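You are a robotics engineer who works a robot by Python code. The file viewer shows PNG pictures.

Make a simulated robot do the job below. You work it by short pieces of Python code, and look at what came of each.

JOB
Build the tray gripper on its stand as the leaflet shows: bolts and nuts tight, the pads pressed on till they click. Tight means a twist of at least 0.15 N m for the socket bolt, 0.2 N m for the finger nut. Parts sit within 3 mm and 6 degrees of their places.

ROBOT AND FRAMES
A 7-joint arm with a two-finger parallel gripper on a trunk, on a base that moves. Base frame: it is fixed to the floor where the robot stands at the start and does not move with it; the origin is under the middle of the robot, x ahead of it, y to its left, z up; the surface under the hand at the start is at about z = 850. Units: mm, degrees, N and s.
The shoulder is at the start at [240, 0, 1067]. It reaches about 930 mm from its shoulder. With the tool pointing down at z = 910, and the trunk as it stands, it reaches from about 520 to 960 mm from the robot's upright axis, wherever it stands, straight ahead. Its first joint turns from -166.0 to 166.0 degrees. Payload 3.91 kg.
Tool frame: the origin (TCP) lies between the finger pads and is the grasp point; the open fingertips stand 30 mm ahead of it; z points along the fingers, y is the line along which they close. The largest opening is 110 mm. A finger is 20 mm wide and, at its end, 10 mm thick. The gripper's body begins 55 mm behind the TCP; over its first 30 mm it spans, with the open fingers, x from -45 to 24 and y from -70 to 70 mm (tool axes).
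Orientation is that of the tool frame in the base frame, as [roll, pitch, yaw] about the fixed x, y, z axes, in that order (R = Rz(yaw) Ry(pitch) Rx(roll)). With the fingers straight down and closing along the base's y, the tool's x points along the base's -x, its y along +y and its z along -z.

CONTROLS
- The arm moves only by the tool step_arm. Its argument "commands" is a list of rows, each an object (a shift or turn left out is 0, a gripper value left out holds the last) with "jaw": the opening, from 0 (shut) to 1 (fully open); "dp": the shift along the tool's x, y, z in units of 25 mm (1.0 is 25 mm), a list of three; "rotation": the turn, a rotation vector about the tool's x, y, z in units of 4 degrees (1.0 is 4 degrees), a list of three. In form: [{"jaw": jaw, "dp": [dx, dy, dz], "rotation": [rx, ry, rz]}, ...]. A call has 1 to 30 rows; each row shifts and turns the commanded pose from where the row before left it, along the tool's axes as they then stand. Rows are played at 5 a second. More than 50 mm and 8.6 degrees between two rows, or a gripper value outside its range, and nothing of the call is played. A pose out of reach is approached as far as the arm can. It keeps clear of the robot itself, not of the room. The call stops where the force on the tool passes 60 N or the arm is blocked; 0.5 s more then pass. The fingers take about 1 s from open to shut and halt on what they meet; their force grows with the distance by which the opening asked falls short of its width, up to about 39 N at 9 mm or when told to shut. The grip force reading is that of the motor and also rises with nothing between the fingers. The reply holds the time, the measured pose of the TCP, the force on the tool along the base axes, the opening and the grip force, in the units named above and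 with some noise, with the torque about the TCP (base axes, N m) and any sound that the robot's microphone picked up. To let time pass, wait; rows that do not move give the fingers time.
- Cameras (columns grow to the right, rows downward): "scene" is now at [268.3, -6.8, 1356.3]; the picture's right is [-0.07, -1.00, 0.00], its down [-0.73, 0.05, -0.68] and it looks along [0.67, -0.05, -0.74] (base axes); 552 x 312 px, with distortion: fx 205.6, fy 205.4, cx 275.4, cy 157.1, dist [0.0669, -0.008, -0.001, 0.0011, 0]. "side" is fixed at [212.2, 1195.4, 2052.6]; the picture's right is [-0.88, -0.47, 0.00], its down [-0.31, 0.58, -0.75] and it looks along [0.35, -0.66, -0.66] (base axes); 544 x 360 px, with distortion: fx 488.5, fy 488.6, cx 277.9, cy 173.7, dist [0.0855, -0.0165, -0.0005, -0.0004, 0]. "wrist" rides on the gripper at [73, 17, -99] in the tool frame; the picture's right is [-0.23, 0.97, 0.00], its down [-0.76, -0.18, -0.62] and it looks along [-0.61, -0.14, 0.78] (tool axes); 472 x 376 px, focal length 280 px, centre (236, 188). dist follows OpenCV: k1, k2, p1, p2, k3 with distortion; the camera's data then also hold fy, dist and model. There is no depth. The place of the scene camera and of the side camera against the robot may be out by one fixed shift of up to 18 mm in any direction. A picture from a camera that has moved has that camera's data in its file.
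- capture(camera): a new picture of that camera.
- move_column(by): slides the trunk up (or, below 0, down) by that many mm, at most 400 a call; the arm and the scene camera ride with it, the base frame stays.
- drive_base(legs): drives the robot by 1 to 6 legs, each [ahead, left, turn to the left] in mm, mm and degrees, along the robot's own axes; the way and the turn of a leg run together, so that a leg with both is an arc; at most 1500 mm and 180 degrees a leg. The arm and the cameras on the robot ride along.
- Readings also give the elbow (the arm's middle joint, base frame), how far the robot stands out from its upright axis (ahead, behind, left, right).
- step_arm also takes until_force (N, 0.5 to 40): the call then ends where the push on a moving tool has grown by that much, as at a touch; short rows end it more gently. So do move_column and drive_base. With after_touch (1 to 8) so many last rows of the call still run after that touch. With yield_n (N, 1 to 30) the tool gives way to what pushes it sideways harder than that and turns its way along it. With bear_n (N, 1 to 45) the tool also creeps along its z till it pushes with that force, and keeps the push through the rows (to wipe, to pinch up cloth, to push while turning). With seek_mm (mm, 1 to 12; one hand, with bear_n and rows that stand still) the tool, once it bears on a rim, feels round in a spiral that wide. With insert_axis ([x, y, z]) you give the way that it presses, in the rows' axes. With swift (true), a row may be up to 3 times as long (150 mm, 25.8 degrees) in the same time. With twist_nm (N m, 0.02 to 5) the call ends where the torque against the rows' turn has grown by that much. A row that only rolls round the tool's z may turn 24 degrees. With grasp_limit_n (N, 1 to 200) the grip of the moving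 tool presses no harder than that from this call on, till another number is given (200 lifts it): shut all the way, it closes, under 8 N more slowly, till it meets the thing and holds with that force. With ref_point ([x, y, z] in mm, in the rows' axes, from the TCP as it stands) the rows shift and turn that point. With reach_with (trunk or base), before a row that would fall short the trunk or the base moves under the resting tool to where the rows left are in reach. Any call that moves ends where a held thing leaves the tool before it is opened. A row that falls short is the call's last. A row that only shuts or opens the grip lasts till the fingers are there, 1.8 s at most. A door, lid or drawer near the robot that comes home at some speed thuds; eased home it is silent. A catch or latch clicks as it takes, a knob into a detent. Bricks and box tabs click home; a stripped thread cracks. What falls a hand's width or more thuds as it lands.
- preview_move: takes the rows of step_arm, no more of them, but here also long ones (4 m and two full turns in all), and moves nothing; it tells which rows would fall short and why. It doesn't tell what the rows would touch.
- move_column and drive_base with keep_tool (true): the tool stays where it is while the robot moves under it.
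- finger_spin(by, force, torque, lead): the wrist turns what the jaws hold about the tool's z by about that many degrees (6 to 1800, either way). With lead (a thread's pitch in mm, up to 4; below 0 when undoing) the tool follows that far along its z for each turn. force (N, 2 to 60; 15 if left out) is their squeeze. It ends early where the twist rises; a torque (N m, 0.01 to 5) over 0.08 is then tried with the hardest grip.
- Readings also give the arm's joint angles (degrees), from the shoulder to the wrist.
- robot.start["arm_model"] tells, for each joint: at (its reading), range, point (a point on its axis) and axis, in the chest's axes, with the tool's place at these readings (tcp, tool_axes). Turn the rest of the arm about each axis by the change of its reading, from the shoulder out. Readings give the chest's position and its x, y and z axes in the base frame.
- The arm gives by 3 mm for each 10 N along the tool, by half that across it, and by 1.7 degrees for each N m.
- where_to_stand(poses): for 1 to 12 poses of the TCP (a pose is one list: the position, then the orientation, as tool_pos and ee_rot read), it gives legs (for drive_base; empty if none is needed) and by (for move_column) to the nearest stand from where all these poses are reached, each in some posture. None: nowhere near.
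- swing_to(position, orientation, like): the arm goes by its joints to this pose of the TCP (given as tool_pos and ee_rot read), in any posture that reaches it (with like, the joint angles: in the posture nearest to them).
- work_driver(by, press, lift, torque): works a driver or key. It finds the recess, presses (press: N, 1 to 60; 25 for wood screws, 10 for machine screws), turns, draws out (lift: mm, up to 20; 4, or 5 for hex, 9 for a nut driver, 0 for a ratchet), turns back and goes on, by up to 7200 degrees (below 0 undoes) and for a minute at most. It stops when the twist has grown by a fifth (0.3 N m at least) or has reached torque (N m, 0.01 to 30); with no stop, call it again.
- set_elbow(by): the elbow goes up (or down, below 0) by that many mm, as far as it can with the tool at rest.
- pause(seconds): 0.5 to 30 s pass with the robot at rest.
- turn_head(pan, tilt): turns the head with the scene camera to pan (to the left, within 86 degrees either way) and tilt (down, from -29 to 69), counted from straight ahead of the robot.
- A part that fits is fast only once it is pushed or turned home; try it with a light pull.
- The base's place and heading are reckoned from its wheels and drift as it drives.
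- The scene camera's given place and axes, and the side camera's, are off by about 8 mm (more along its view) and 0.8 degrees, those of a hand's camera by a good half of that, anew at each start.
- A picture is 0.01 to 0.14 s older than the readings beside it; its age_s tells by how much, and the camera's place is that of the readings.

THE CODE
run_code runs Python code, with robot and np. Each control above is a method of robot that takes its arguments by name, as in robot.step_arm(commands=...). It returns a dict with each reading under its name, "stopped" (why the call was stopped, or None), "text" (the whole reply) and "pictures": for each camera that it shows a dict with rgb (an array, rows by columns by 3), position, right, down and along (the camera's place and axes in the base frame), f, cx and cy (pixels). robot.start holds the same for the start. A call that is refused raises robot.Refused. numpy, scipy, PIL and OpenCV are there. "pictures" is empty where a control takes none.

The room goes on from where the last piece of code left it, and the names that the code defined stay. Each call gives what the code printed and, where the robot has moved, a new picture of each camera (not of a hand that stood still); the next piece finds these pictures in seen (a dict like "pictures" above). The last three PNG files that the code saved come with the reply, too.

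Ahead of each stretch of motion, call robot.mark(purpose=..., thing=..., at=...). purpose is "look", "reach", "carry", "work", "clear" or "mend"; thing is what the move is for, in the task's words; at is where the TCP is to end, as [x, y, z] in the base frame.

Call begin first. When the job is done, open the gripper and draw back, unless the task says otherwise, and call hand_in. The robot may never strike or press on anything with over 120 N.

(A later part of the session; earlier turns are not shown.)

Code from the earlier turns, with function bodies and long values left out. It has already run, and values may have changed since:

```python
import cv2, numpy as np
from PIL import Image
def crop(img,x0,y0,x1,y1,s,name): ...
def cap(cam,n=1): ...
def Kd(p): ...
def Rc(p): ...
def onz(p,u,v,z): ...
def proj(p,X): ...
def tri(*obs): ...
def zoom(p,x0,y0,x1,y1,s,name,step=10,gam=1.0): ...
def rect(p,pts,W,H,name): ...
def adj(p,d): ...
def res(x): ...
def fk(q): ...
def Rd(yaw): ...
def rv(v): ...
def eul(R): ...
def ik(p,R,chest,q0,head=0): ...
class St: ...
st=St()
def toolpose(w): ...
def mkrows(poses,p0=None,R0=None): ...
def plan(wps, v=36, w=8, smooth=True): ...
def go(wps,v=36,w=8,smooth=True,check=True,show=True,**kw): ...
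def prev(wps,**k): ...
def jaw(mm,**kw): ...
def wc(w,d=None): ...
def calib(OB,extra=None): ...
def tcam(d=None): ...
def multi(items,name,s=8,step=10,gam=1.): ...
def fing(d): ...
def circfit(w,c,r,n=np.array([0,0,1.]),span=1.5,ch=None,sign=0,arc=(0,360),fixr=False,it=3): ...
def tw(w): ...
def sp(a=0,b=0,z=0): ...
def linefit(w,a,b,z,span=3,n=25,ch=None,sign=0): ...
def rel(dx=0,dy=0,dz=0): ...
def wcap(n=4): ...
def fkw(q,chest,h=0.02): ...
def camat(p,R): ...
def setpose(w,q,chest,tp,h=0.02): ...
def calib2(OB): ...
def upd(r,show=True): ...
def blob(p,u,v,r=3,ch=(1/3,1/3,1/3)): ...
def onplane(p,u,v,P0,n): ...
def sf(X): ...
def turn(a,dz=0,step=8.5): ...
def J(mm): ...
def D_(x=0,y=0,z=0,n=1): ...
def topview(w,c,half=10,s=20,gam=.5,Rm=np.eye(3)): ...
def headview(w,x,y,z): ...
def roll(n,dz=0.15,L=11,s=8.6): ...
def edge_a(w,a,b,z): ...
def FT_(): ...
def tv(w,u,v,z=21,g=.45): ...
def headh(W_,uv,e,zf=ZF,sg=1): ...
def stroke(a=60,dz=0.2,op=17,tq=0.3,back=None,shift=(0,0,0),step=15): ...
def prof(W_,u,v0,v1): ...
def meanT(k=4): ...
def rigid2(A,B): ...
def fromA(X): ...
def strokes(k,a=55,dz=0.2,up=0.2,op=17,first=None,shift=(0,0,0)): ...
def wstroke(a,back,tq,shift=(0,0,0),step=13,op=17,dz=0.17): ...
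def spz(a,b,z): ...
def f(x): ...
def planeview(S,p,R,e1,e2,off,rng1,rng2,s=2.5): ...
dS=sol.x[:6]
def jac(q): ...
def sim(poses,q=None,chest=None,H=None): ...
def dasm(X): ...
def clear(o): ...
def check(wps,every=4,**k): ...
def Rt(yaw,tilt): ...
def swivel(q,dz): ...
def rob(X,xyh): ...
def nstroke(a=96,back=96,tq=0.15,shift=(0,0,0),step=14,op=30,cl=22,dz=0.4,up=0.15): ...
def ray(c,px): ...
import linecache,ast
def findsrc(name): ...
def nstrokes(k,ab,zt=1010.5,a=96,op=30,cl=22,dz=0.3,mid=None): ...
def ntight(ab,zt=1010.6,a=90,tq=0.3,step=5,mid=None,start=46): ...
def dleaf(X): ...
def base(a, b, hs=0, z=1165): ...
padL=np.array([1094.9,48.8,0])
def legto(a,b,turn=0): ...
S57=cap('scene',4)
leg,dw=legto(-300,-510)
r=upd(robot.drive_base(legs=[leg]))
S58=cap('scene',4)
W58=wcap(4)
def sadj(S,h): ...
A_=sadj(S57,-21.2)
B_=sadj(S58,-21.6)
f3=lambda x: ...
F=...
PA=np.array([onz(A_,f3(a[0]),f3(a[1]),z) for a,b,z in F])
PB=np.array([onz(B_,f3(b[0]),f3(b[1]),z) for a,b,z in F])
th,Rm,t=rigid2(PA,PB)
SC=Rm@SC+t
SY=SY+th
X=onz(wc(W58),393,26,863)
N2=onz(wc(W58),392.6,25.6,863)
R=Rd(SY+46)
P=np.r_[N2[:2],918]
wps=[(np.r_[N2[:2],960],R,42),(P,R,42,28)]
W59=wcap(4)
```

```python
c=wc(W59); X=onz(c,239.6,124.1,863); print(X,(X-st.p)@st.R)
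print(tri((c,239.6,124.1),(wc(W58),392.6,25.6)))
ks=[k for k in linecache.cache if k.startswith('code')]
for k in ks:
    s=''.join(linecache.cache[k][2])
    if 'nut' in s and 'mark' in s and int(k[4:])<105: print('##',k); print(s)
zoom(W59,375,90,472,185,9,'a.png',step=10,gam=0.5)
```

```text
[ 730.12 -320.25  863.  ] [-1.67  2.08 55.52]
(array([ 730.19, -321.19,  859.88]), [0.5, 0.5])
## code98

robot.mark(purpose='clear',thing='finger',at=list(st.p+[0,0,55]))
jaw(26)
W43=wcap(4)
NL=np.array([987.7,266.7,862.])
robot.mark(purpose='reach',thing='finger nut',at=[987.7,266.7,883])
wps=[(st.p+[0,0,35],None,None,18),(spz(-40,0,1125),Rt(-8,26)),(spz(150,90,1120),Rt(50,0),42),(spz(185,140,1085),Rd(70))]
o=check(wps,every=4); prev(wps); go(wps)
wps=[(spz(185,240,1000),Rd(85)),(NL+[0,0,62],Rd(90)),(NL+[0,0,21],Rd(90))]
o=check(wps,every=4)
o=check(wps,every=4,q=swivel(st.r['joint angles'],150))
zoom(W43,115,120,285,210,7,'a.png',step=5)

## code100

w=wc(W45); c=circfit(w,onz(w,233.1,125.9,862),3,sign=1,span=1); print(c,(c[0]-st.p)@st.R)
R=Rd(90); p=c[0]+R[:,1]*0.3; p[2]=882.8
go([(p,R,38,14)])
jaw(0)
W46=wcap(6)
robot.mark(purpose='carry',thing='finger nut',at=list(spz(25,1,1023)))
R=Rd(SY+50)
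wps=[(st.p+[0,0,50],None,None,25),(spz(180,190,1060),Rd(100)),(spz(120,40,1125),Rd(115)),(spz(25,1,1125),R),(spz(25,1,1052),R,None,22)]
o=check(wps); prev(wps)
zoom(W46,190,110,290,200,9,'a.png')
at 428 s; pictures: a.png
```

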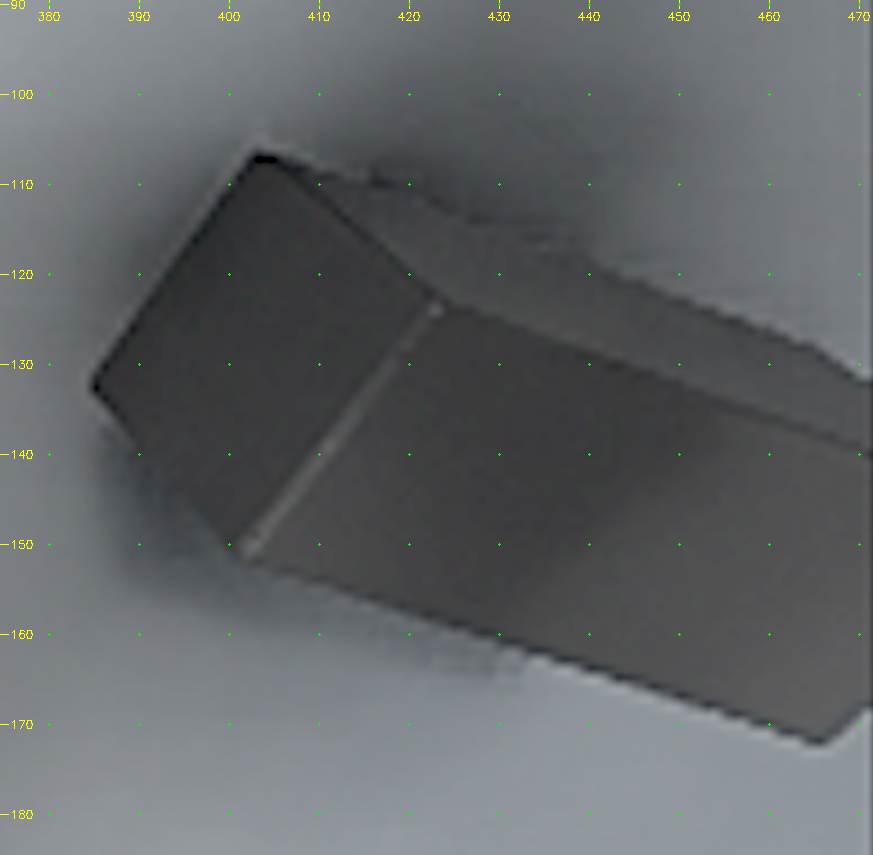

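```python
R=Rd(SY+46); p=onz(c,239.6,124.1,862)+R[:,1]*0.3; p[2]=882.8
go([(p,R,38,16)])
r=jaw(0)
W60=wcap(6)
if 23<r['width']<27:
    robot.mark(purpose='carry',thing='right finger nut',at=spz(-24,0,1014).tolist())
    wps=[(st.p+[0,0,45],None,None,25),(spz(-440,70,1030),R),(spz(-250,10,1115),R),(spz(-24,0,1120),R),(spz(-24,0,1098),R,None,22)]
    o=check(wps); go(wps)
    W61=wcap(4)
    zoom(W61,170,0,310,140,6,'b.png')
zoom(W60,190,110,290,200,9,'a.png')
```

```text
t 429.6 p [ 731.71 -320.05  882.91] e [-179.88   -0.03  120.34] F [-0.6, 0.0, -0.3] T [0.02, 0.03, 0.02] w 38.8 g 0.1 stop None
   q [66.1, 88.9, -100.4, 107.6, -94.2, 80.5, -100.2] elb [386.9, -406.1, 1148.7] chest [246.9, -13.5, 1163.1]
t 430.4 p [ 731.73 -320.26  882.75] e [-179.89    0.06  119.85] F [-0.4, 0.9, 0.4] T [0.03, -0.01, -0.01] w 24.3 g 38.7 stop None
   q [66.1, 88.9, -100.4, 107.6, -94.3, 80.5, -99.7] elb [386.9, -406.1, 1148.7] chest [246.9, -13.5, 1163.1] mean force: [-0.3, -0.22, 0.23]
0 [-472.  180.  890.] [  66.   89. -100.  108.  -94.   81. -100.] elb [-652. -128. 1154.] clr [ 70.  36. 246. 314. 328.] 0.0
4 [-456.  125.  978.] [ 73.  96. -90. 120. -85.  87. -95.] elb [-665. -169. 1202.] clr [ 95.  54. 300. 314. 300.] 0.0
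8 [-386.   53. 1054.] [ 75. 103. -78. 134. -72.  90. -82.] elb [-660. -183. 1249.] clr [156. 102. 373. 298. 248.] 0.0
12 [-265.   15. 1107.] [ 59. 112. -68. 137. -60.  88. -60.] elb [-606. -104. 1308.] clr [213. 160. 411. 216. 170.] 0.0
16 [-129.    5. 1118.] [ 34. 122. -74. 129. -56.  81. -45.] elb [-488.  -18. 1360.] clr [227. 175. 421. 144.  44.] 0.0
20 [ -24.    0. 1104.] [ 12. 123. -85. 119. -58.  79. -37.] elb [-381.   24. 1363.] clr [225. 172. 403. 119.  16.] 0.0
21 [ -24.    0. 1098.] [ 12. 123. -86. 119. -59.  78. -37.] elb [-380.   26. 1361.] clr [222. 169. 401. 113.  10.] 0.0
min arm-leaf,hand-leaf,wall,arm-asm,hand-asm [ 70.  36. 246. 113.  10.]
t 435.3 p [ 678.65  160.18 1100.29] e [179.72  -0.13 120.24] F [-0.1, -0.8, -0.2] T [0.04, 0.02, 0.03] w 24.3 g 39.0 stop None
   q [10.7, 110.2, -78.4, 119.9, -67.0, 89.2, -30.9] elb [640.3, -200.2, 1294.7] chest [247.3, -11.6, 1163.4]
at 435 s; pictures: scene, wrist, side, b.png, a.png
```

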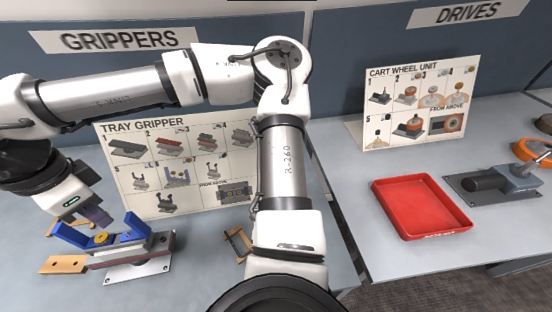

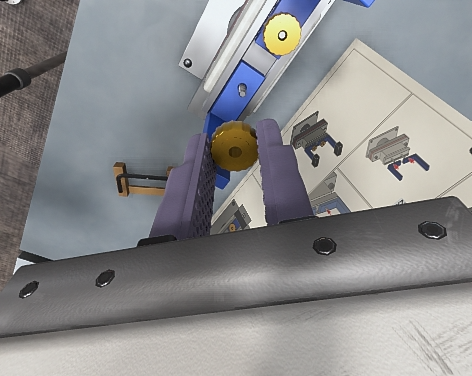

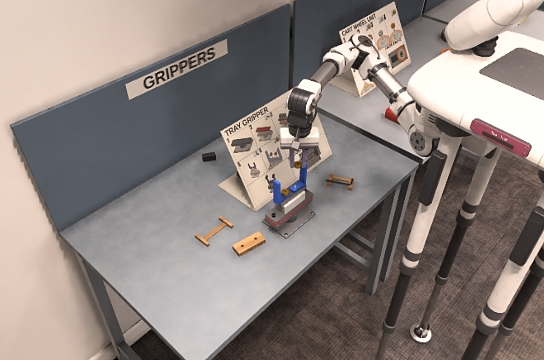

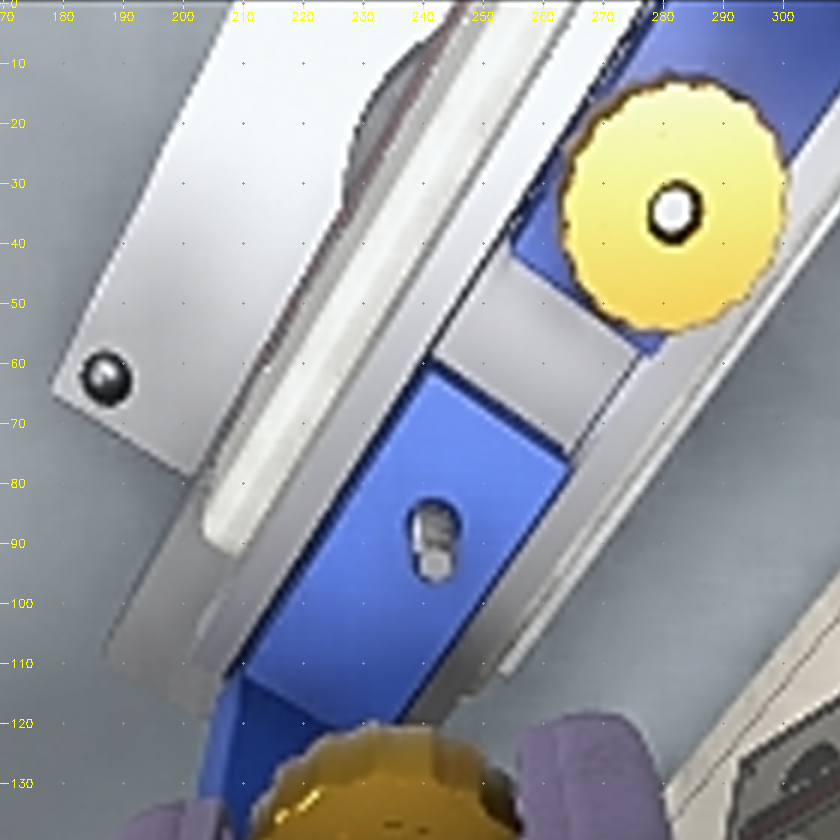

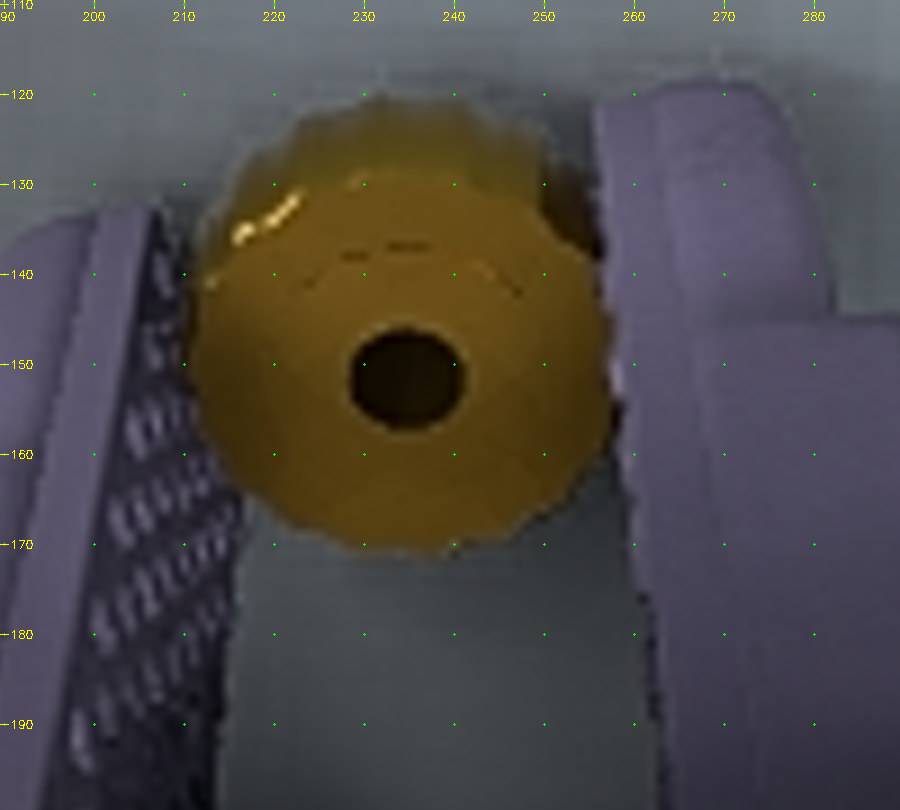

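```python
c=wc(W61); A=onz(c,281.8,34.5,989.5); B=onz(c,242.1,93.7,989.5); B2=onz(c,241.8,86.8,977.5); print(sf(A),sf(B),sf(B2),np.linalg.norm(A-B))
print('screw',sf(onz(c,187.2,62.6,857)))
for z in (19,20,21): print(onz(tcam(),234.9,151.7,z),onz(tcam(),234.3,153.7,z))
th,Rm,t=rigid2([spz(24.3,.8,0),spz(-23.2,.8,0)],[A,(B+B2)/2])
SC=Rm@SC+t; SY=SY+th*0.5; print(SC,SY,sf(A),sf(B),sf(st.p))
```

```text
[ 24.27   3.56 989.5 ] [-23.42   2.94 989.5 ] [-22.4    2.21 977.5 ] 47.69273041165106
screw [-65.22 -43.11 857.  ]
[ 1.45  0.29 19.  ] [ 0.41 -0.27 19.  ]
[ 0.88  0.14 20.  ] [-0.17 -0.42 20.  ]
[ 0.3  -0.01 21.  ] [-0.76 -0.58 21.  ]
th -1.2 res [[0.05, 0.15], [-0.05, -0.15]]
[689.78 182.5  896.5 ] 73.59563360346 [ 24.14   1.05 989.5 ] [-23.56   0.93 989.5 ] [ -24.56   -4.38 1100.29]
at 435 s; pictures: none, as the robot has not moved
```

```python
SR=(2*B+B2)/3; SL=A.copy(); R=Rd(SY+46); hn=np.array([0.8,0.1,0])
P=SR-R@hn
go([(np.r_[P[:2],1082],R,None,18),(np.r_[P[:2],1031],R,None,20)])
print(sf(st.p),sf(P))
W62=wcap(4); c=wc(W62); print(proj(c,SL)); zoom(W62,190,20,340,170,6,'a.png')
```

```text
t 437.0 p [ 683.32  158.71 1030.41] e [-179.84    0.15  119.79] F [-0.3, 0.3, -0.3] T [-0.04, 0.03, -0.01] w 24.3 g 39.2 stop None
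   q [9.7, 106.1, -87.1, 122.5, -74.8, 84.0, -29.3] elb [650.9, -200.8, 1263.0] chest [247.4, -11.6, 1163.4]
[ -24.64    0.51 1030.41] [-23.85   1.19 985.5 ]
[[292.8   54.46]]
at 437 s; pictures: scene, wrist, side, a.png
```

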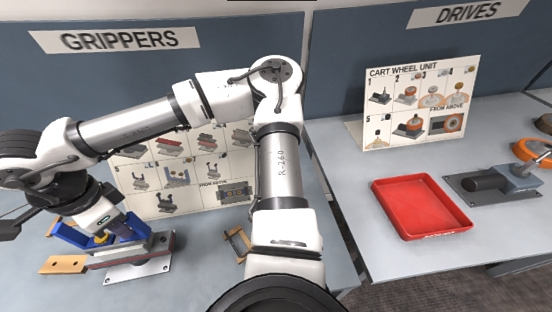

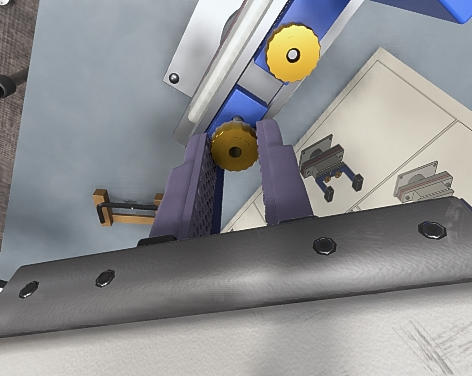

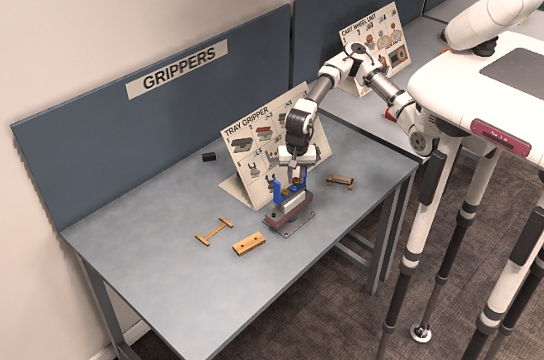

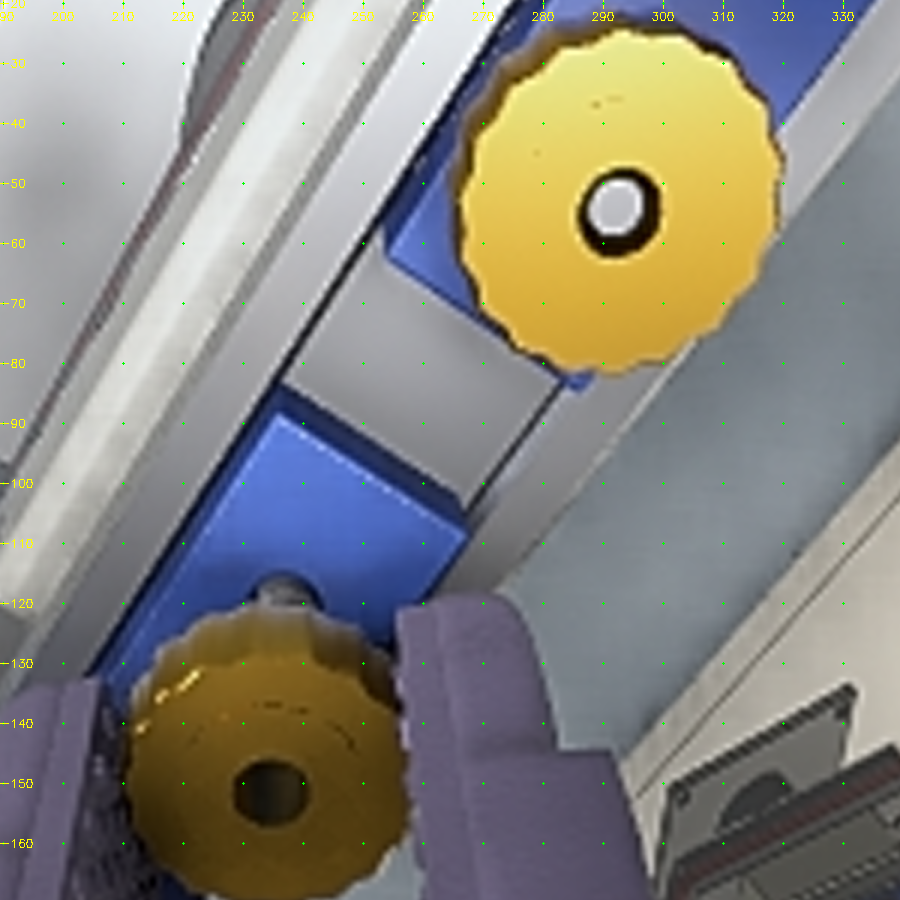

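```python
A2=onz(c,292.0,53.8,989.5); print(A2-SL); SR2=SR+(A2-SL); e=(SR2-st.p)@st.R-hn; print('err',e)
print('col',(onz(c,236.9,121,977.5)-st.p)@st.R)
e[2]=0
robot.mark(purpose='work',thing='right finger nut',at=[float(SR2[0]),float(SR2[1]),1014])
rows=D_(e[0],e[1],4)+D_(0,0,12,n=4)
r=upd(robot.step_arm(commands=rows,until_force=5)); print(sf(st.p),FT_())
```

```text
[-0.46  0.16  0.  ]
err [ 0.55  0.85 44.91]
col [ 1.81  1.26 52.9 ]
t 438.3 p [ 684.45  158.9  1015.29] e [-179.91    0.2   119.71] F [1.3, -0.8, 0.7] T [-0.09, -0.07, -0.03] w 24.3 g 38.6 stop None
   q [9.3, 105.2, -89.0, 122.7, -76.7, 82.9, -28.8] elb [656.1, -200.0, 1257.5] chest [247.4, -11.7, 1163.4]
[ -24.14    1.54 1015.29] [-1.3  0.7 -0.7]
at 438 s; pictures: scene, wrist, side
```

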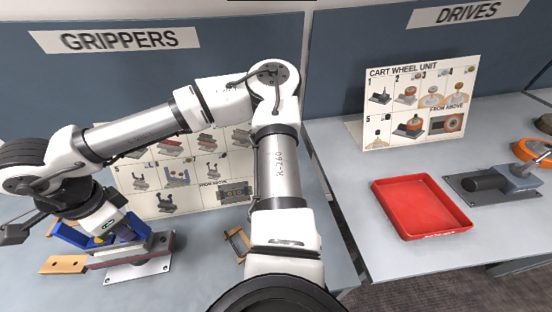

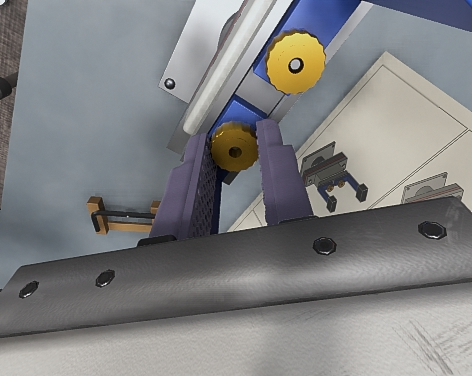

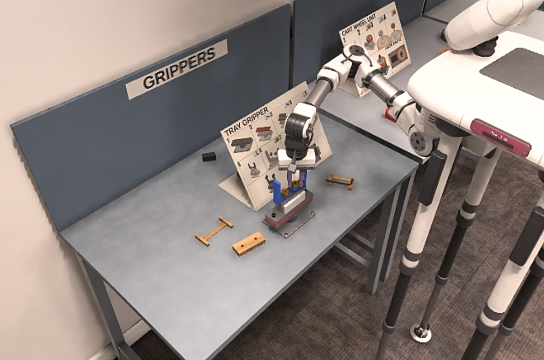

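```python
r=upd(robot.step_arm(commands=turn(94,0,step=12),bear_n=5,twist_nm=0.3)); print(sf(st.p),FT_())
W63=wcap(4)
ab=sf(SR2)[:2]; print(ab)
if not r['stopped']:
    for i in range(2):
        if nstrokes(2,ab,1012 if i==0 else 1011): break
W64=wcap(4); multi([(W63,200,115,270,185),(W64,200,115,270,185)],'a.png',7,1)
```

```text
t 440.4 p [ 683.33  159.06 1014.9 ] e [-179.9     0.13   25.73] F [-1.9, 0.9, 3.7] T [-0.03, -0.01, -0.01] w 24.3 g 39.3 stop None
   q [9.1, 114.9, -94.5, 122.8, -70.6, 73.3, 62.3] elb [639.0, -188.6, 1311.2] chest [247.0, -11.5, 1163.4]
[ -24.3     0.43 1014.9 ] [-1.3 -1.6 -3.7]
[-23.2   0.2]
447.7 e [-180.    -0.1   25.3] p [ -23.8    1.1 1010.9] F [-2.  -2.5 -0.6] T [-0.03, 0.02, 0.01] w 25.2 12.6 None []
454.2 e [179.9   0.1  26. ] p [ -23.5    1.1 1010.2] F [-0.9 -0.5 -0.2] T [-0.02, 0.0, 0.05] w 25.2 11.6 None []
at 454 s; pictures: scene, wrist, side, a.png
```

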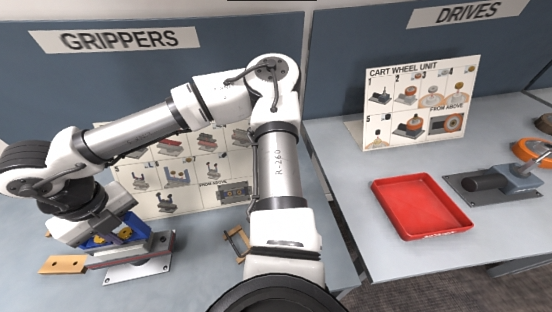

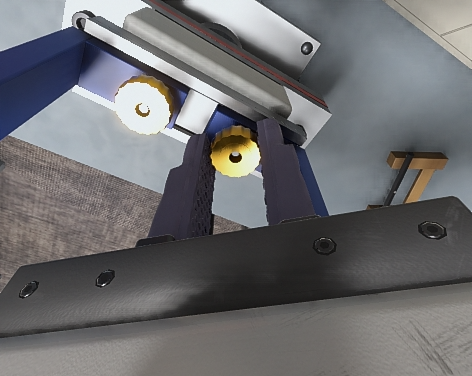

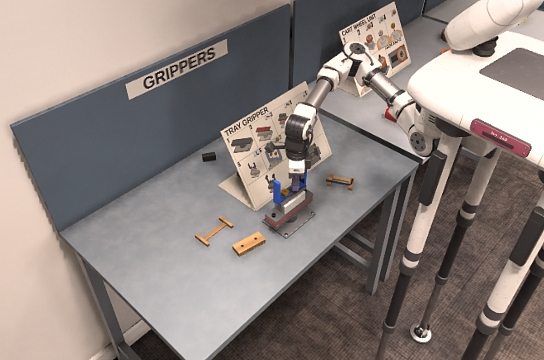

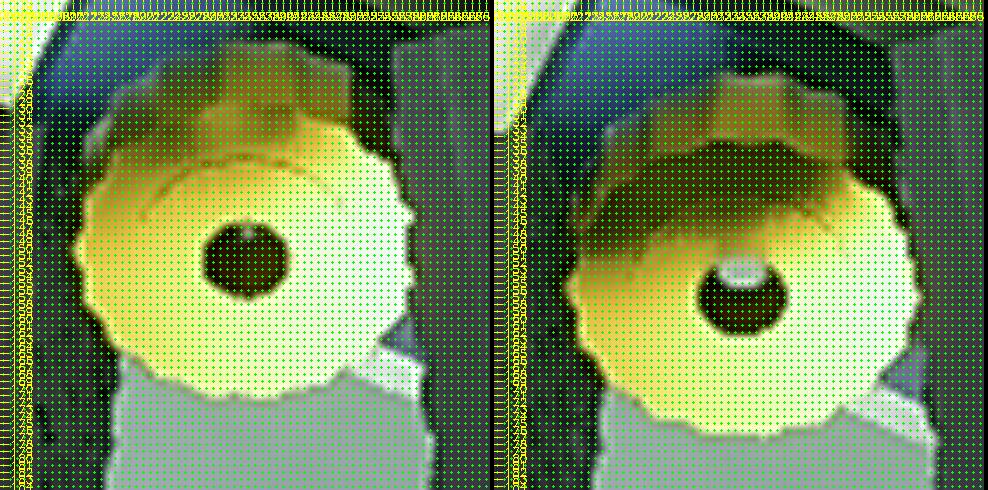

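```python
ab=(-23.6,0.5)
for i in range(5):
    if nstrokes(2,ab,1010.7): break
W65=wcap(4); zoom(W65,100,60,290,200,5,'a.png',step=20)
```

```text
460.8 e [-180.    -0.1   25.5] p [ -23.2    1.  1010.9] F [ 0.1 -0.9 -0.3] T [0.06, -0.02, 0.04] w 24.9 10.9 None []
467.9 e [179.7  -0.2  25.5] p [ -24.5    1.1 1010. ] F [3.3 0.9 0.2] T [0.07, -0.07, -0.02] w 25.1 12.9 None []
474.8 e [179.8  -0.3  25.4] p [ -24.4    0.8 1010.1] F [ 4.3  1.3 -0.5] T [-0.01, -0.05, 0.02] w 25.3 11.9 None []
481.7 e [179.9  -0.1  25.8] p [ -23.9    2.3 1011.7] F [ 5.   2.1 -1.9] T [-0.07, -0.12, 0.05] w 25.0 11.2 None []
488.6 e [179.7  -0.6  25.5] p [ -23.8    2.6 1009.7] F [6.3 5.2 0.1] T [0.03, -0.16, 0.03] w 25.0 12.2 None []
at 489 s; pictures: scene, wrist, side, a.png
```

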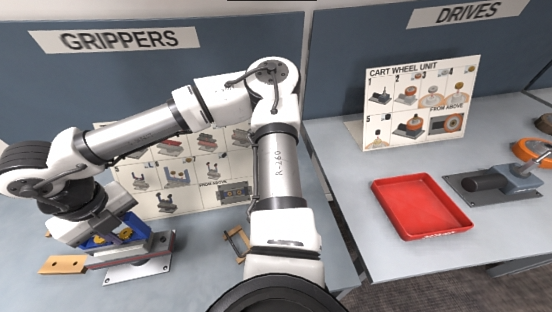

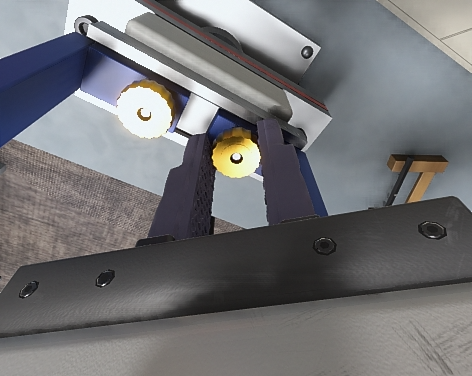

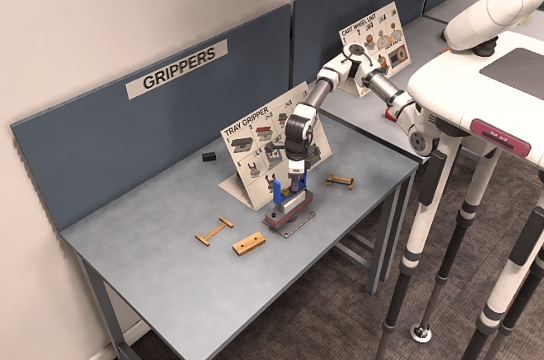

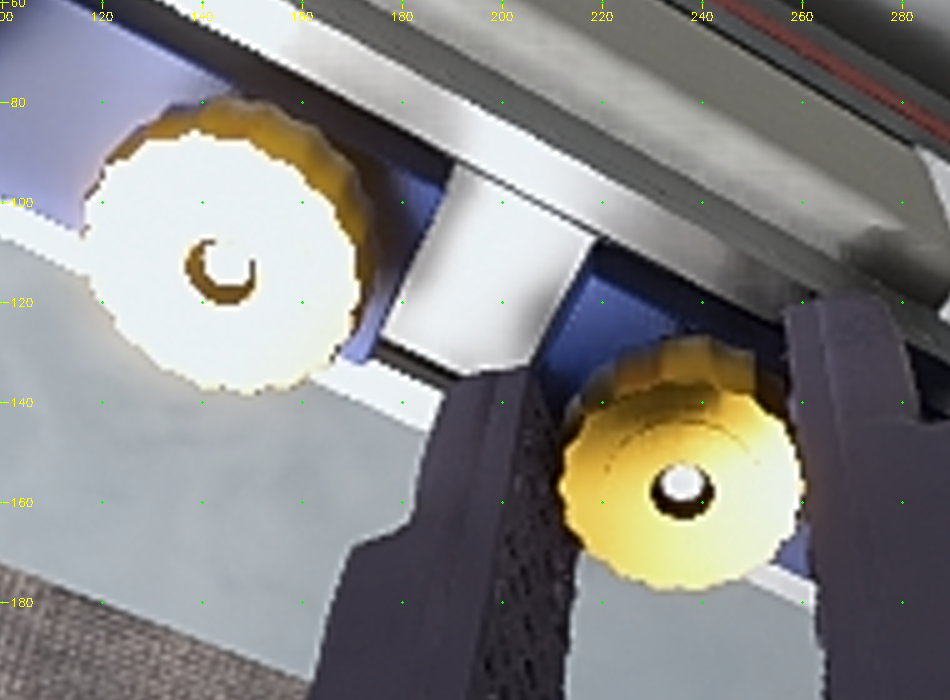

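```python
c=wc(W65); X=onz(c,236.2,156.0,989.5); XL=onz(c,145.2,112.6,989.5); print(sf(X),sf(XL),sf(st.p))
def ntight(ab,zt=1010.6,a=92,tq=0.3,step=6,mid=None,start=46,g=1):
    mid=SY if mid is None else mid
    sh=(spz(ab[0],ab[1],zt)-st.p)@st.R; sh[:2]=g*(sh[:2]+0.15*FT_()[:2])
    b=turn(-(mid+start-eul(st.R)[2]),0,step=20.5); b[0]['dp']=list(sh/25)
    r0=upd(robot.step_arm(commands=J(30)+b+J(0),swift=True),False); print(sf(st.p),FT_(),r0['ft_torque'],r0['width'],r0['grip_force'])
    r=upd(robot.step_arm(commands=turn(a,0.2,step=step),twist_nm=tq)); st.jaw=0; print(sf(st.p),FT_()); return r
r=ntight((-23.6,0.5))
W66=wcap(4)
```

```text
[-25.08   1.62 989.5 ] [ 22.09   2.05 989.5 ] [ -23.8     2.64 1009.73]
[ -22.35   -1.48 1010.99] [0.9 3.6 0.3] [0.04, -0.06, 0.01] 24.6 38.9
t 494.7 p [ 686.08  159.05 1010.3 ] e [179.5   -0.63  27.96] F [10.5, -2.2, 0.3] T [0.08, -0.26, 0.11] w 24.2 g 39.0 stop None
   q [9.0, 106.7, -90.4, 123.0, -76.9, 80.9, 63.2] elb [654.9, -197.3, 1262.4] chest [248.2, -14.0, 1163.0]
[ -23.54    3.07 1010.3 ] [ 8.2  6.9 -0.1]
at 495 s; pictures: scene, wrist, side
```

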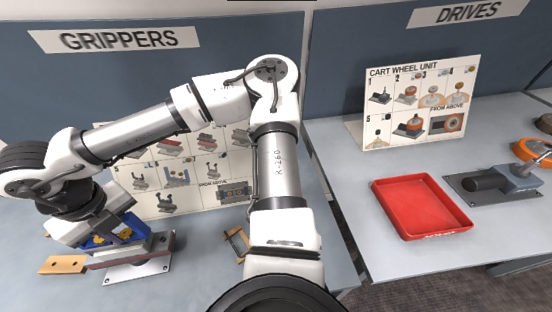

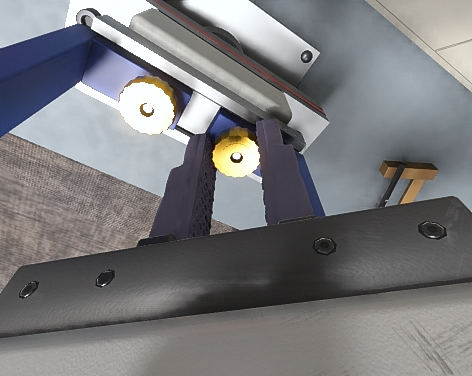

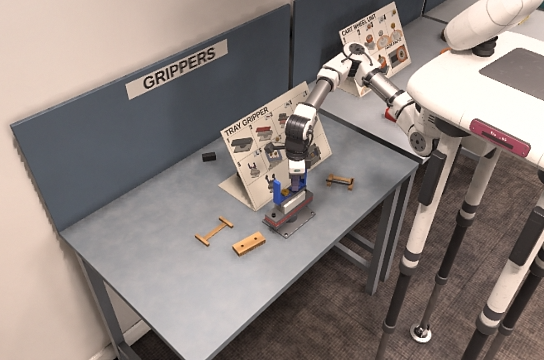

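```python
def ntight2(dab,a=92,tq=0.3,step=6,start=46):
    sh=(Rd(SY)@np.r_[dab,0])@st.R
    b=turn(-(SY+start-eul(st.R)[2]),0,step=20.5); o=J(30); o[0]['dp']=list(sh/25)
    r0=upd(robot.step_arm(commands=o+b+J(0),swift=True),False); print(sf(st.p),FT_(),r0['ft_torque'],r0['width'],r0['grip_force'])
    r=upd(robot.step_arm(commands=turn(a,0.2,step=step),twist_nm=tq)); st.jaw=0; print(sf(st.p),FT_()); return r
r=ntight2((-2.0,2.9))
W67=wcap(4)
```

```text
[ -25.49    1.73 1009.92] [ 0.5  3.3 -0.9] [0.01, 0.04, 0.07] 24.2 39.1
t 498.3 p [ 684.76  157.34 1009.88] e [179.87   0.18  97.86] F [-0.4, -0.2, 0.1] T [-0.02, 0.05, -0.16] w 24.3 g 38.9 stop stopped in row 5: the torque grew by the amount asked; the commanded pose is now the measured one
   q [9.2, 100.9, -87.5, 123.0, -79.7, 86.3, -5.9] elb [661.2, -202.6, 1233.1] chest [247.4, -13.8, 1163.5]
[ -25.55    2.28 1009.88] [-0.1 -0.4 -0.1]
at 498 s; pictures: scene, wrist, side
```

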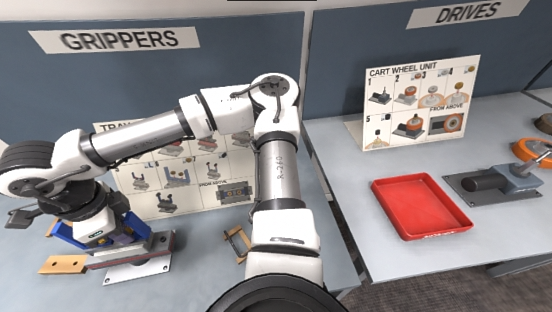

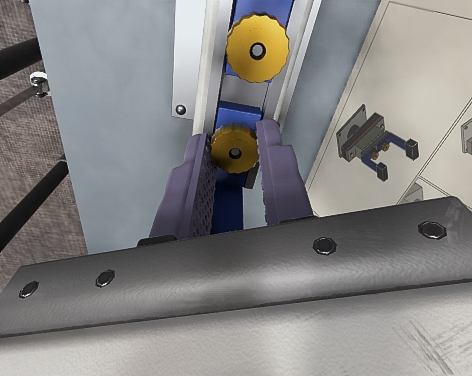

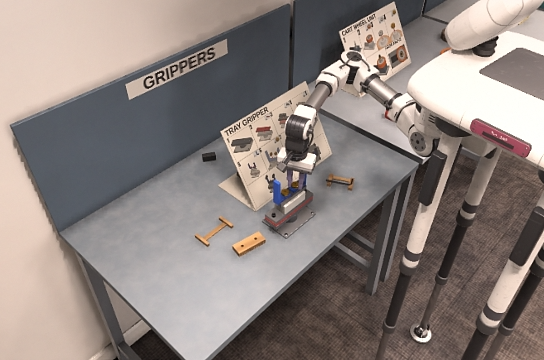

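```python
r=upd(robot.step_arm(commands=turn(4.5,0,step=1.6)+[{}]*3)); print(sf(st.p),FT_())
W68=wcap(4)
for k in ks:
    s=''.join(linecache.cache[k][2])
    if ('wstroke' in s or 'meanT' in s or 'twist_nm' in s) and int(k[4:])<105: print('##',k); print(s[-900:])
zoom(W68,320,80,440,200,8,'a.png',step=20)
```

```text
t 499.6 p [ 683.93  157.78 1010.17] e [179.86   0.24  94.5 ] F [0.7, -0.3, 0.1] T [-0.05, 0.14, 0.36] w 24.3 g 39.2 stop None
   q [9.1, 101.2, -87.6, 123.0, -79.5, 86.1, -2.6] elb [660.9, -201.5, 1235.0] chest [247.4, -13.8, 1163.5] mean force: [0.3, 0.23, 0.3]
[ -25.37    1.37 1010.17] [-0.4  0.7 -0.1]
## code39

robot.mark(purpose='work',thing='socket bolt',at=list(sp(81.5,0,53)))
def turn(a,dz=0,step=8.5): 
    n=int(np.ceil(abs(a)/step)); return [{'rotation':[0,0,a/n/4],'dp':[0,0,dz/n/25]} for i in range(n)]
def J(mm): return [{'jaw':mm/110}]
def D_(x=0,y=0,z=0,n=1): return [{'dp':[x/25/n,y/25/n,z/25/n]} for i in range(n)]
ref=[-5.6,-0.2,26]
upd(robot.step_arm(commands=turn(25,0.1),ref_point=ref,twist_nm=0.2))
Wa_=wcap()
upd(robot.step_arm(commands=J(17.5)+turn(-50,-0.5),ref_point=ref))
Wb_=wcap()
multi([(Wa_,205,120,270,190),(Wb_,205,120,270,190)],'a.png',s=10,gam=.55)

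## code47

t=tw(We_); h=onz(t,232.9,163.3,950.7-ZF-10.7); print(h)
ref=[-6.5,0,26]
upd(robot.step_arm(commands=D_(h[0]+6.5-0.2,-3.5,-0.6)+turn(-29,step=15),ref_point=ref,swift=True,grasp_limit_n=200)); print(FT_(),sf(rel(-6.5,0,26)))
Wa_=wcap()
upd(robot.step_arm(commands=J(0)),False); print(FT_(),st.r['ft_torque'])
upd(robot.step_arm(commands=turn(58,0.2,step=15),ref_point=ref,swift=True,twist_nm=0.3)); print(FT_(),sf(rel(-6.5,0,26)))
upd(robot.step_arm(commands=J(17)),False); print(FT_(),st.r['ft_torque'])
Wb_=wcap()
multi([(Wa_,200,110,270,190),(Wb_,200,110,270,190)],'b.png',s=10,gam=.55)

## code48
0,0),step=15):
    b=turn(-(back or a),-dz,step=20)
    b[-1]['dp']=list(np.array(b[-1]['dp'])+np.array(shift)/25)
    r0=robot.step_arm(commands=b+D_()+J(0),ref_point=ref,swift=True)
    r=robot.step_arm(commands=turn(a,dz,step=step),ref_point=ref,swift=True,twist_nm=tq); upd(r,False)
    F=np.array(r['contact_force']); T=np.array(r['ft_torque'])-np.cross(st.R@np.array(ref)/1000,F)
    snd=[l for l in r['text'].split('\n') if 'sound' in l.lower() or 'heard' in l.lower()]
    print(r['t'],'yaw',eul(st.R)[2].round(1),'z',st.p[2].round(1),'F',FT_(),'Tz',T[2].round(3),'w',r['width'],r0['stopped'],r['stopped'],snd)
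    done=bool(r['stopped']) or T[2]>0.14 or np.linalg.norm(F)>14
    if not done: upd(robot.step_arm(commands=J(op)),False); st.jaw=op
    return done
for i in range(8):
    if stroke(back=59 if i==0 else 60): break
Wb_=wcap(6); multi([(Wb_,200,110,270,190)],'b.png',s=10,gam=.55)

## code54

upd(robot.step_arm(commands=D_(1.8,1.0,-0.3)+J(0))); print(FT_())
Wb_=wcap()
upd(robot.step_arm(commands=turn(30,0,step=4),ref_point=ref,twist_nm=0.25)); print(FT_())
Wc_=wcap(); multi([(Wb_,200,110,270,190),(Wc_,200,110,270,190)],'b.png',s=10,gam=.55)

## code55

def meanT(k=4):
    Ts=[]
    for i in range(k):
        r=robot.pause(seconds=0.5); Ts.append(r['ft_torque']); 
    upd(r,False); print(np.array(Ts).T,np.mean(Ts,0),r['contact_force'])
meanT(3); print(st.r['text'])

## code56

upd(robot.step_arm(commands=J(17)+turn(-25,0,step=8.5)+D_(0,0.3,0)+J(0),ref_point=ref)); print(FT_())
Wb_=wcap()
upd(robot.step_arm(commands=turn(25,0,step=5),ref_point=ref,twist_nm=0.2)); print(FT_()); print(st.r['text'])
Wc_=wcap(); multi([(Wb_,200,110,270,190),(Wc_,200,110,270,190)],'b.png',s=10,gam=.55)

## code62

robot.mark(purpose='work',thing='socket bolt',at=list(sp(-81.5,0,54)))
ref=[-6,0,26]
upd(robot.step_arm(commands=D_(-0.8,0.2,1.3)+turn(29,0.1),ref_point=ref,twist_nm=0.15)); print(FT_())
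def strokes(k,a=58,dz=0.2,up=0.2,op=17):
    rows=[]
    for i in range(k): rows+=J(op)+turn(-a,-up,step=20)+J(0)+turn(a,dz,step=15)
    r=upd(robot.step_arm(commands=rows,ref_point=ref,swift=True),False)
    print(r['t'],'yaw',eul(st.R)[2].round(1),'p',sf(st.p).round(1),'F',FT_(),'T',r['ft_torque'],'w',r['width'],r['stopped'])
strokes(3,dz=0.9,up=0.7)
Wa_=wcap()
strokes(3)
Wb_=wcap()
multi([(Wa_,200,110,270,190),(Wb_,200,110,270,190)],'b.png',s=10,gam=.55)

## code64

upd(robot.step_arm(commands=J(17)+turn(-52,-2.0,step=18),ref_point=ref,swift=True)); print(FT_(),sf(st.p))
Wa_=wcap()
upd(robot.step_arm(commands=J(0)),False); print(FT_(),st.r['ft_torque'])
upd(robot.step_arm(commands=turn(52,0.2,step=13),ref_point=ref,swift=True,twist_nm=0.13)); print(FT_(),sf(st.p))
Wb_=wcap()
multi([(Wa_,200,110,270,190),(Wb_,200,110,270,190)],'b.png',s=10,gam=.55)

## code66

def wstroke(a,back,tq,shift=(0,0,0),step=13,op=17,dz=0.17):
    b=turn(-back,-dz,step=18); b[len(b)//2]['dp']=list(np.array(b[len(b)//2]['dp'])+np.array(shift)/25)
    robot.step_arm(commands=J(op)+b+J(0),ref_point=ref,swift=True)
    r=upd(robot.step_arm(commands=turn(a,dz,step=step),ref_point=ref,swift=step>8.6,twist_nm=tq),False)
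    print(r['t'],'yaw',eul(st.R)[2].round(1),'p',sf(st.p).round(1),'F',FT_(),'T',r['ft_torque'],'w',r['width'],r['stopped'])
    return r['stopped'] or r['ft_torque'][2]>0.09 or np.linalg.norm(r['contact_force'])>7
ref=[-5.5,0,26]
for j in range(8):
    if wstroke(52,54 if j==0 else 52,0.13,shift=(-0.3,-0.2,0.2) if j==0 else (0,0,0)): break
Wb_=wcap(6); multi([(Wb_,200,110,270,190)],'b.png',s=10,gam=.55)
at 500 s; pictures: scene, wrist, side, a.png
```

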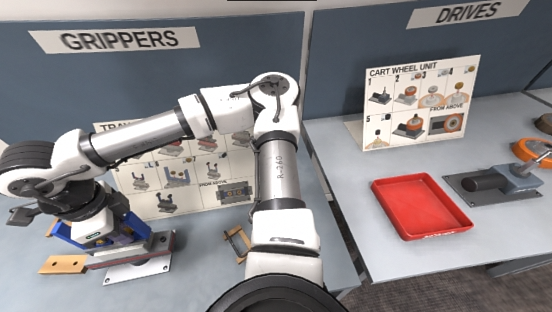

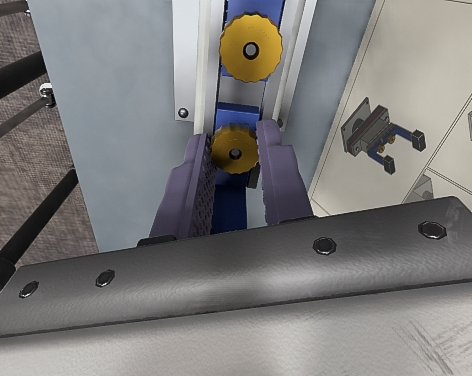

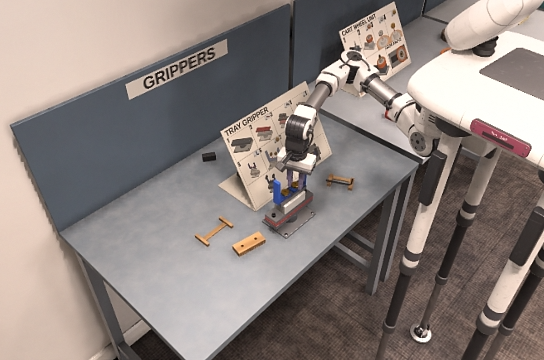

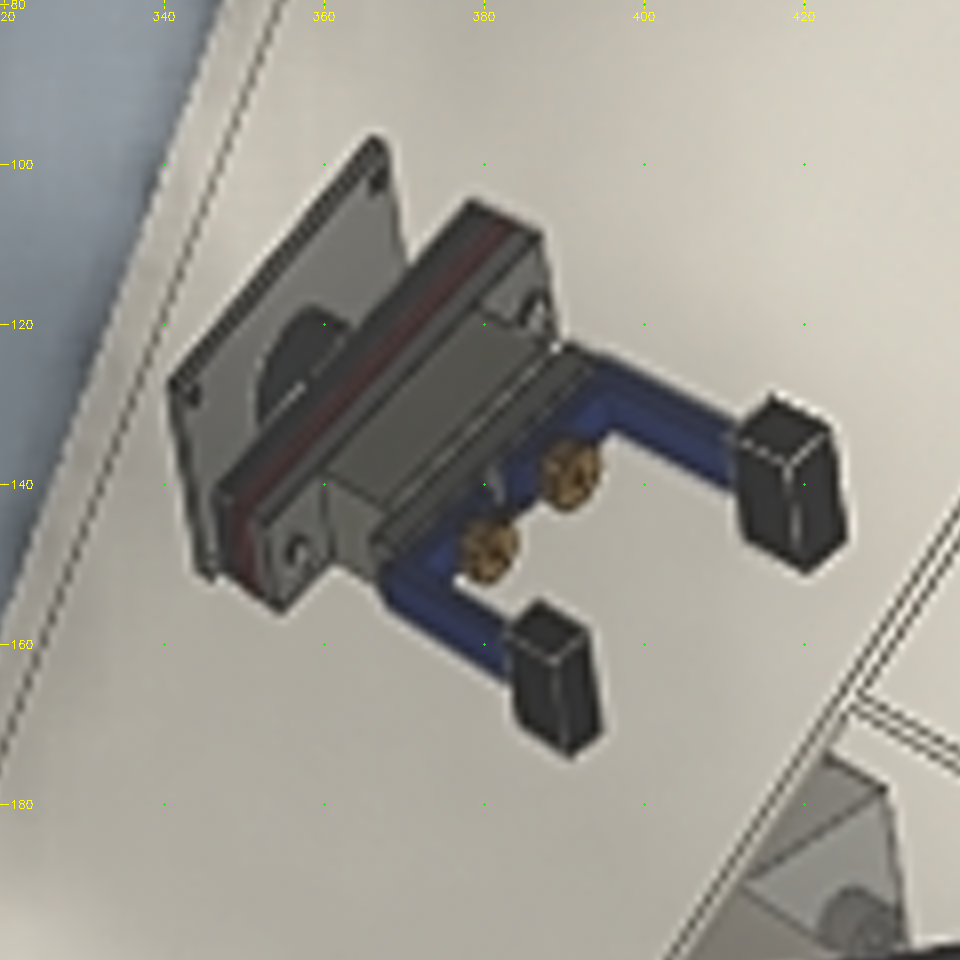

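```python
c=wc(W59)
Bt=np.array([onz(c,403,106.3,850),onz(c,384.5,132,850)])
for z in (873,875,877):
    T=np.array([onz(c,u,v,z) for u,v in [(423.5,122.8),(401.3,151.8),(465.8,172.6)]]); print(z,(T[:2]-Bt).round(1).tolist(),np.linalg.norm(T[0]-T[1]),np.linalg.norm(T[2]-T[1]))
T=np.array([onz(c,u,v,875) for u,v in [(423.5,122.8),(401.3,151.8),(465.8,172.6)]])
PR=(T[0]+T[2])/2; d=T[1]-T[2]; yR=np.degrees(np.arctan2(d[1],d[0]))%360; print(PR,sf(PR),yR,yR-SY)
P=spz(-27,1,1120)
robot.mark(purpose='clear',thing='right finger nut',at=P.tolist())
rows=J(31); st.jaw=31
rows+=mkrows(plan([(spz(-24,1,1085),None,None,25),(P,Rd(SY+35),40,30)]))
r=upd(robot.step_arm(commands=rows)); st.jaw=40
W69=wcap(4)
R=Rd(yR); xh=R[:,0]
wps=[(spz(-250,20,1115),Rd(SY+65)),(spz(-440,130,1030),R),(spz(-435,250,965),R),(np.r_[PR[:2],930],R,None,25)]
o=check(wps,every=2); prev(wps)
zoom(W69,160,20,330,240,4,'a.png',step=20)
```

```text
873 [[1.0, 0.0, 23.0], [1.5, -1.0, 23.0]] 19.48546332343661 48.23578110740912
875 [[-0.7, 0.5, 25.0], [-0.2, -0.2, 25.0]] 19.21846277311264 47.57482786820684
877 [[-2.3, 1.0, 27.0], [-1.8, 0.5, 27.0]] 18.95146222278873 46.913874629004454
[ 848.61 -294.64  875.  ] [-412.85  287.11  875.  ] 178.78897031800426 105.19333671454426
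t 502.3 p [ 684.17  156.24 1120.71] e [-179.99   -0.42  108.02] F [-0.3, -0.1, 0.2] T [-0.02, -0.03, 0.0] w 40.6 g 0.0 stop None
   q [9.8, 106.4, -73.8, 117.7, -67.8, 95.7, -18.4] elb [650.0, -199.6, 1274.2] chest [247.5, -13.8, 1163.5]
0 [ -37.    3. 1120.] [ 11. 106. -73. 119. -68.  96. -20.] elb [-390.   69. 1272.] clr [177. 175. 358. 135.  32.] 0.0
2 [-100.    8. 1119.] [ 22. 102. -69. 126. -67.  99. -31.] elb [-452.   56. 1253.] clr [188. 172. 371. 137.  31.] 0.0
4 [-170.   14. 1117.] [ 33.  97. -65. 132. -67. 103. -46.] elb [-519.   28. 1225.] clr [205. 169. 393. 161.  78.] 0.0
6 [-240.   21. 1114.] [ 44.  91. -61. 135. -68. 109. -64.] elb [-576.  -12. 1190.] clr [211. 164. 416. 202. 143.] 0.0
8 [-299.   49. 1093.] [ 52.  84. -62. 134. -74. 114. -87.] elb [-610.  -51. 1142.] clr [177. 135. 389. 236. 187.] 0.0
10 [-356.   82. 1067.] [  60.   81.  -66.  130.  -81.  114. -113.] elb [-635.  -92. 1122.] clr [136.  99. 359. 279. 235.] 0.0
12 [-413.  114. 1042.] [  65.   78.  -69.  123.  -89.  114. -139.] elb [-646. -120. 1099.] clr [105.  67. 324. 315. 294.] 0.0
14 [-439.  163. 1012.] [  63.   77.  -73.  114.  -96.  111. -153.] elb [-639. -110. 1091.] clr [ 70.  46. 275. 315. 330.] 0.0
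16 [-436.  225.  979.] [  56.   76.  -76.  102. -101.  107. -158.] elb [-617.  -73. 1087.] clr [ 35.   6. 213. 315. 351.] 0.0
18 [-423.  269.  947.] [  50.   76.  -78.   93. -104.  103. -161.] elb [-592.  -43. 1082.] clr [ 21.  13. 168. 315. 363.] 0.0
20 [-413.  287.  930.] [  47.   75.  -79.   89. -105.  101. -162.] elb [-579.  -29. 1078.] clr [ 18.  35. 150. 315. 365.] 0.0
min arm-leaf,hand-leaf,wall,arm-asm,hand-asm [ 18.   6. 150. 135.  31.]
every row is in reach
at 502 s; pictures: scene, wrist, side, a.png
```

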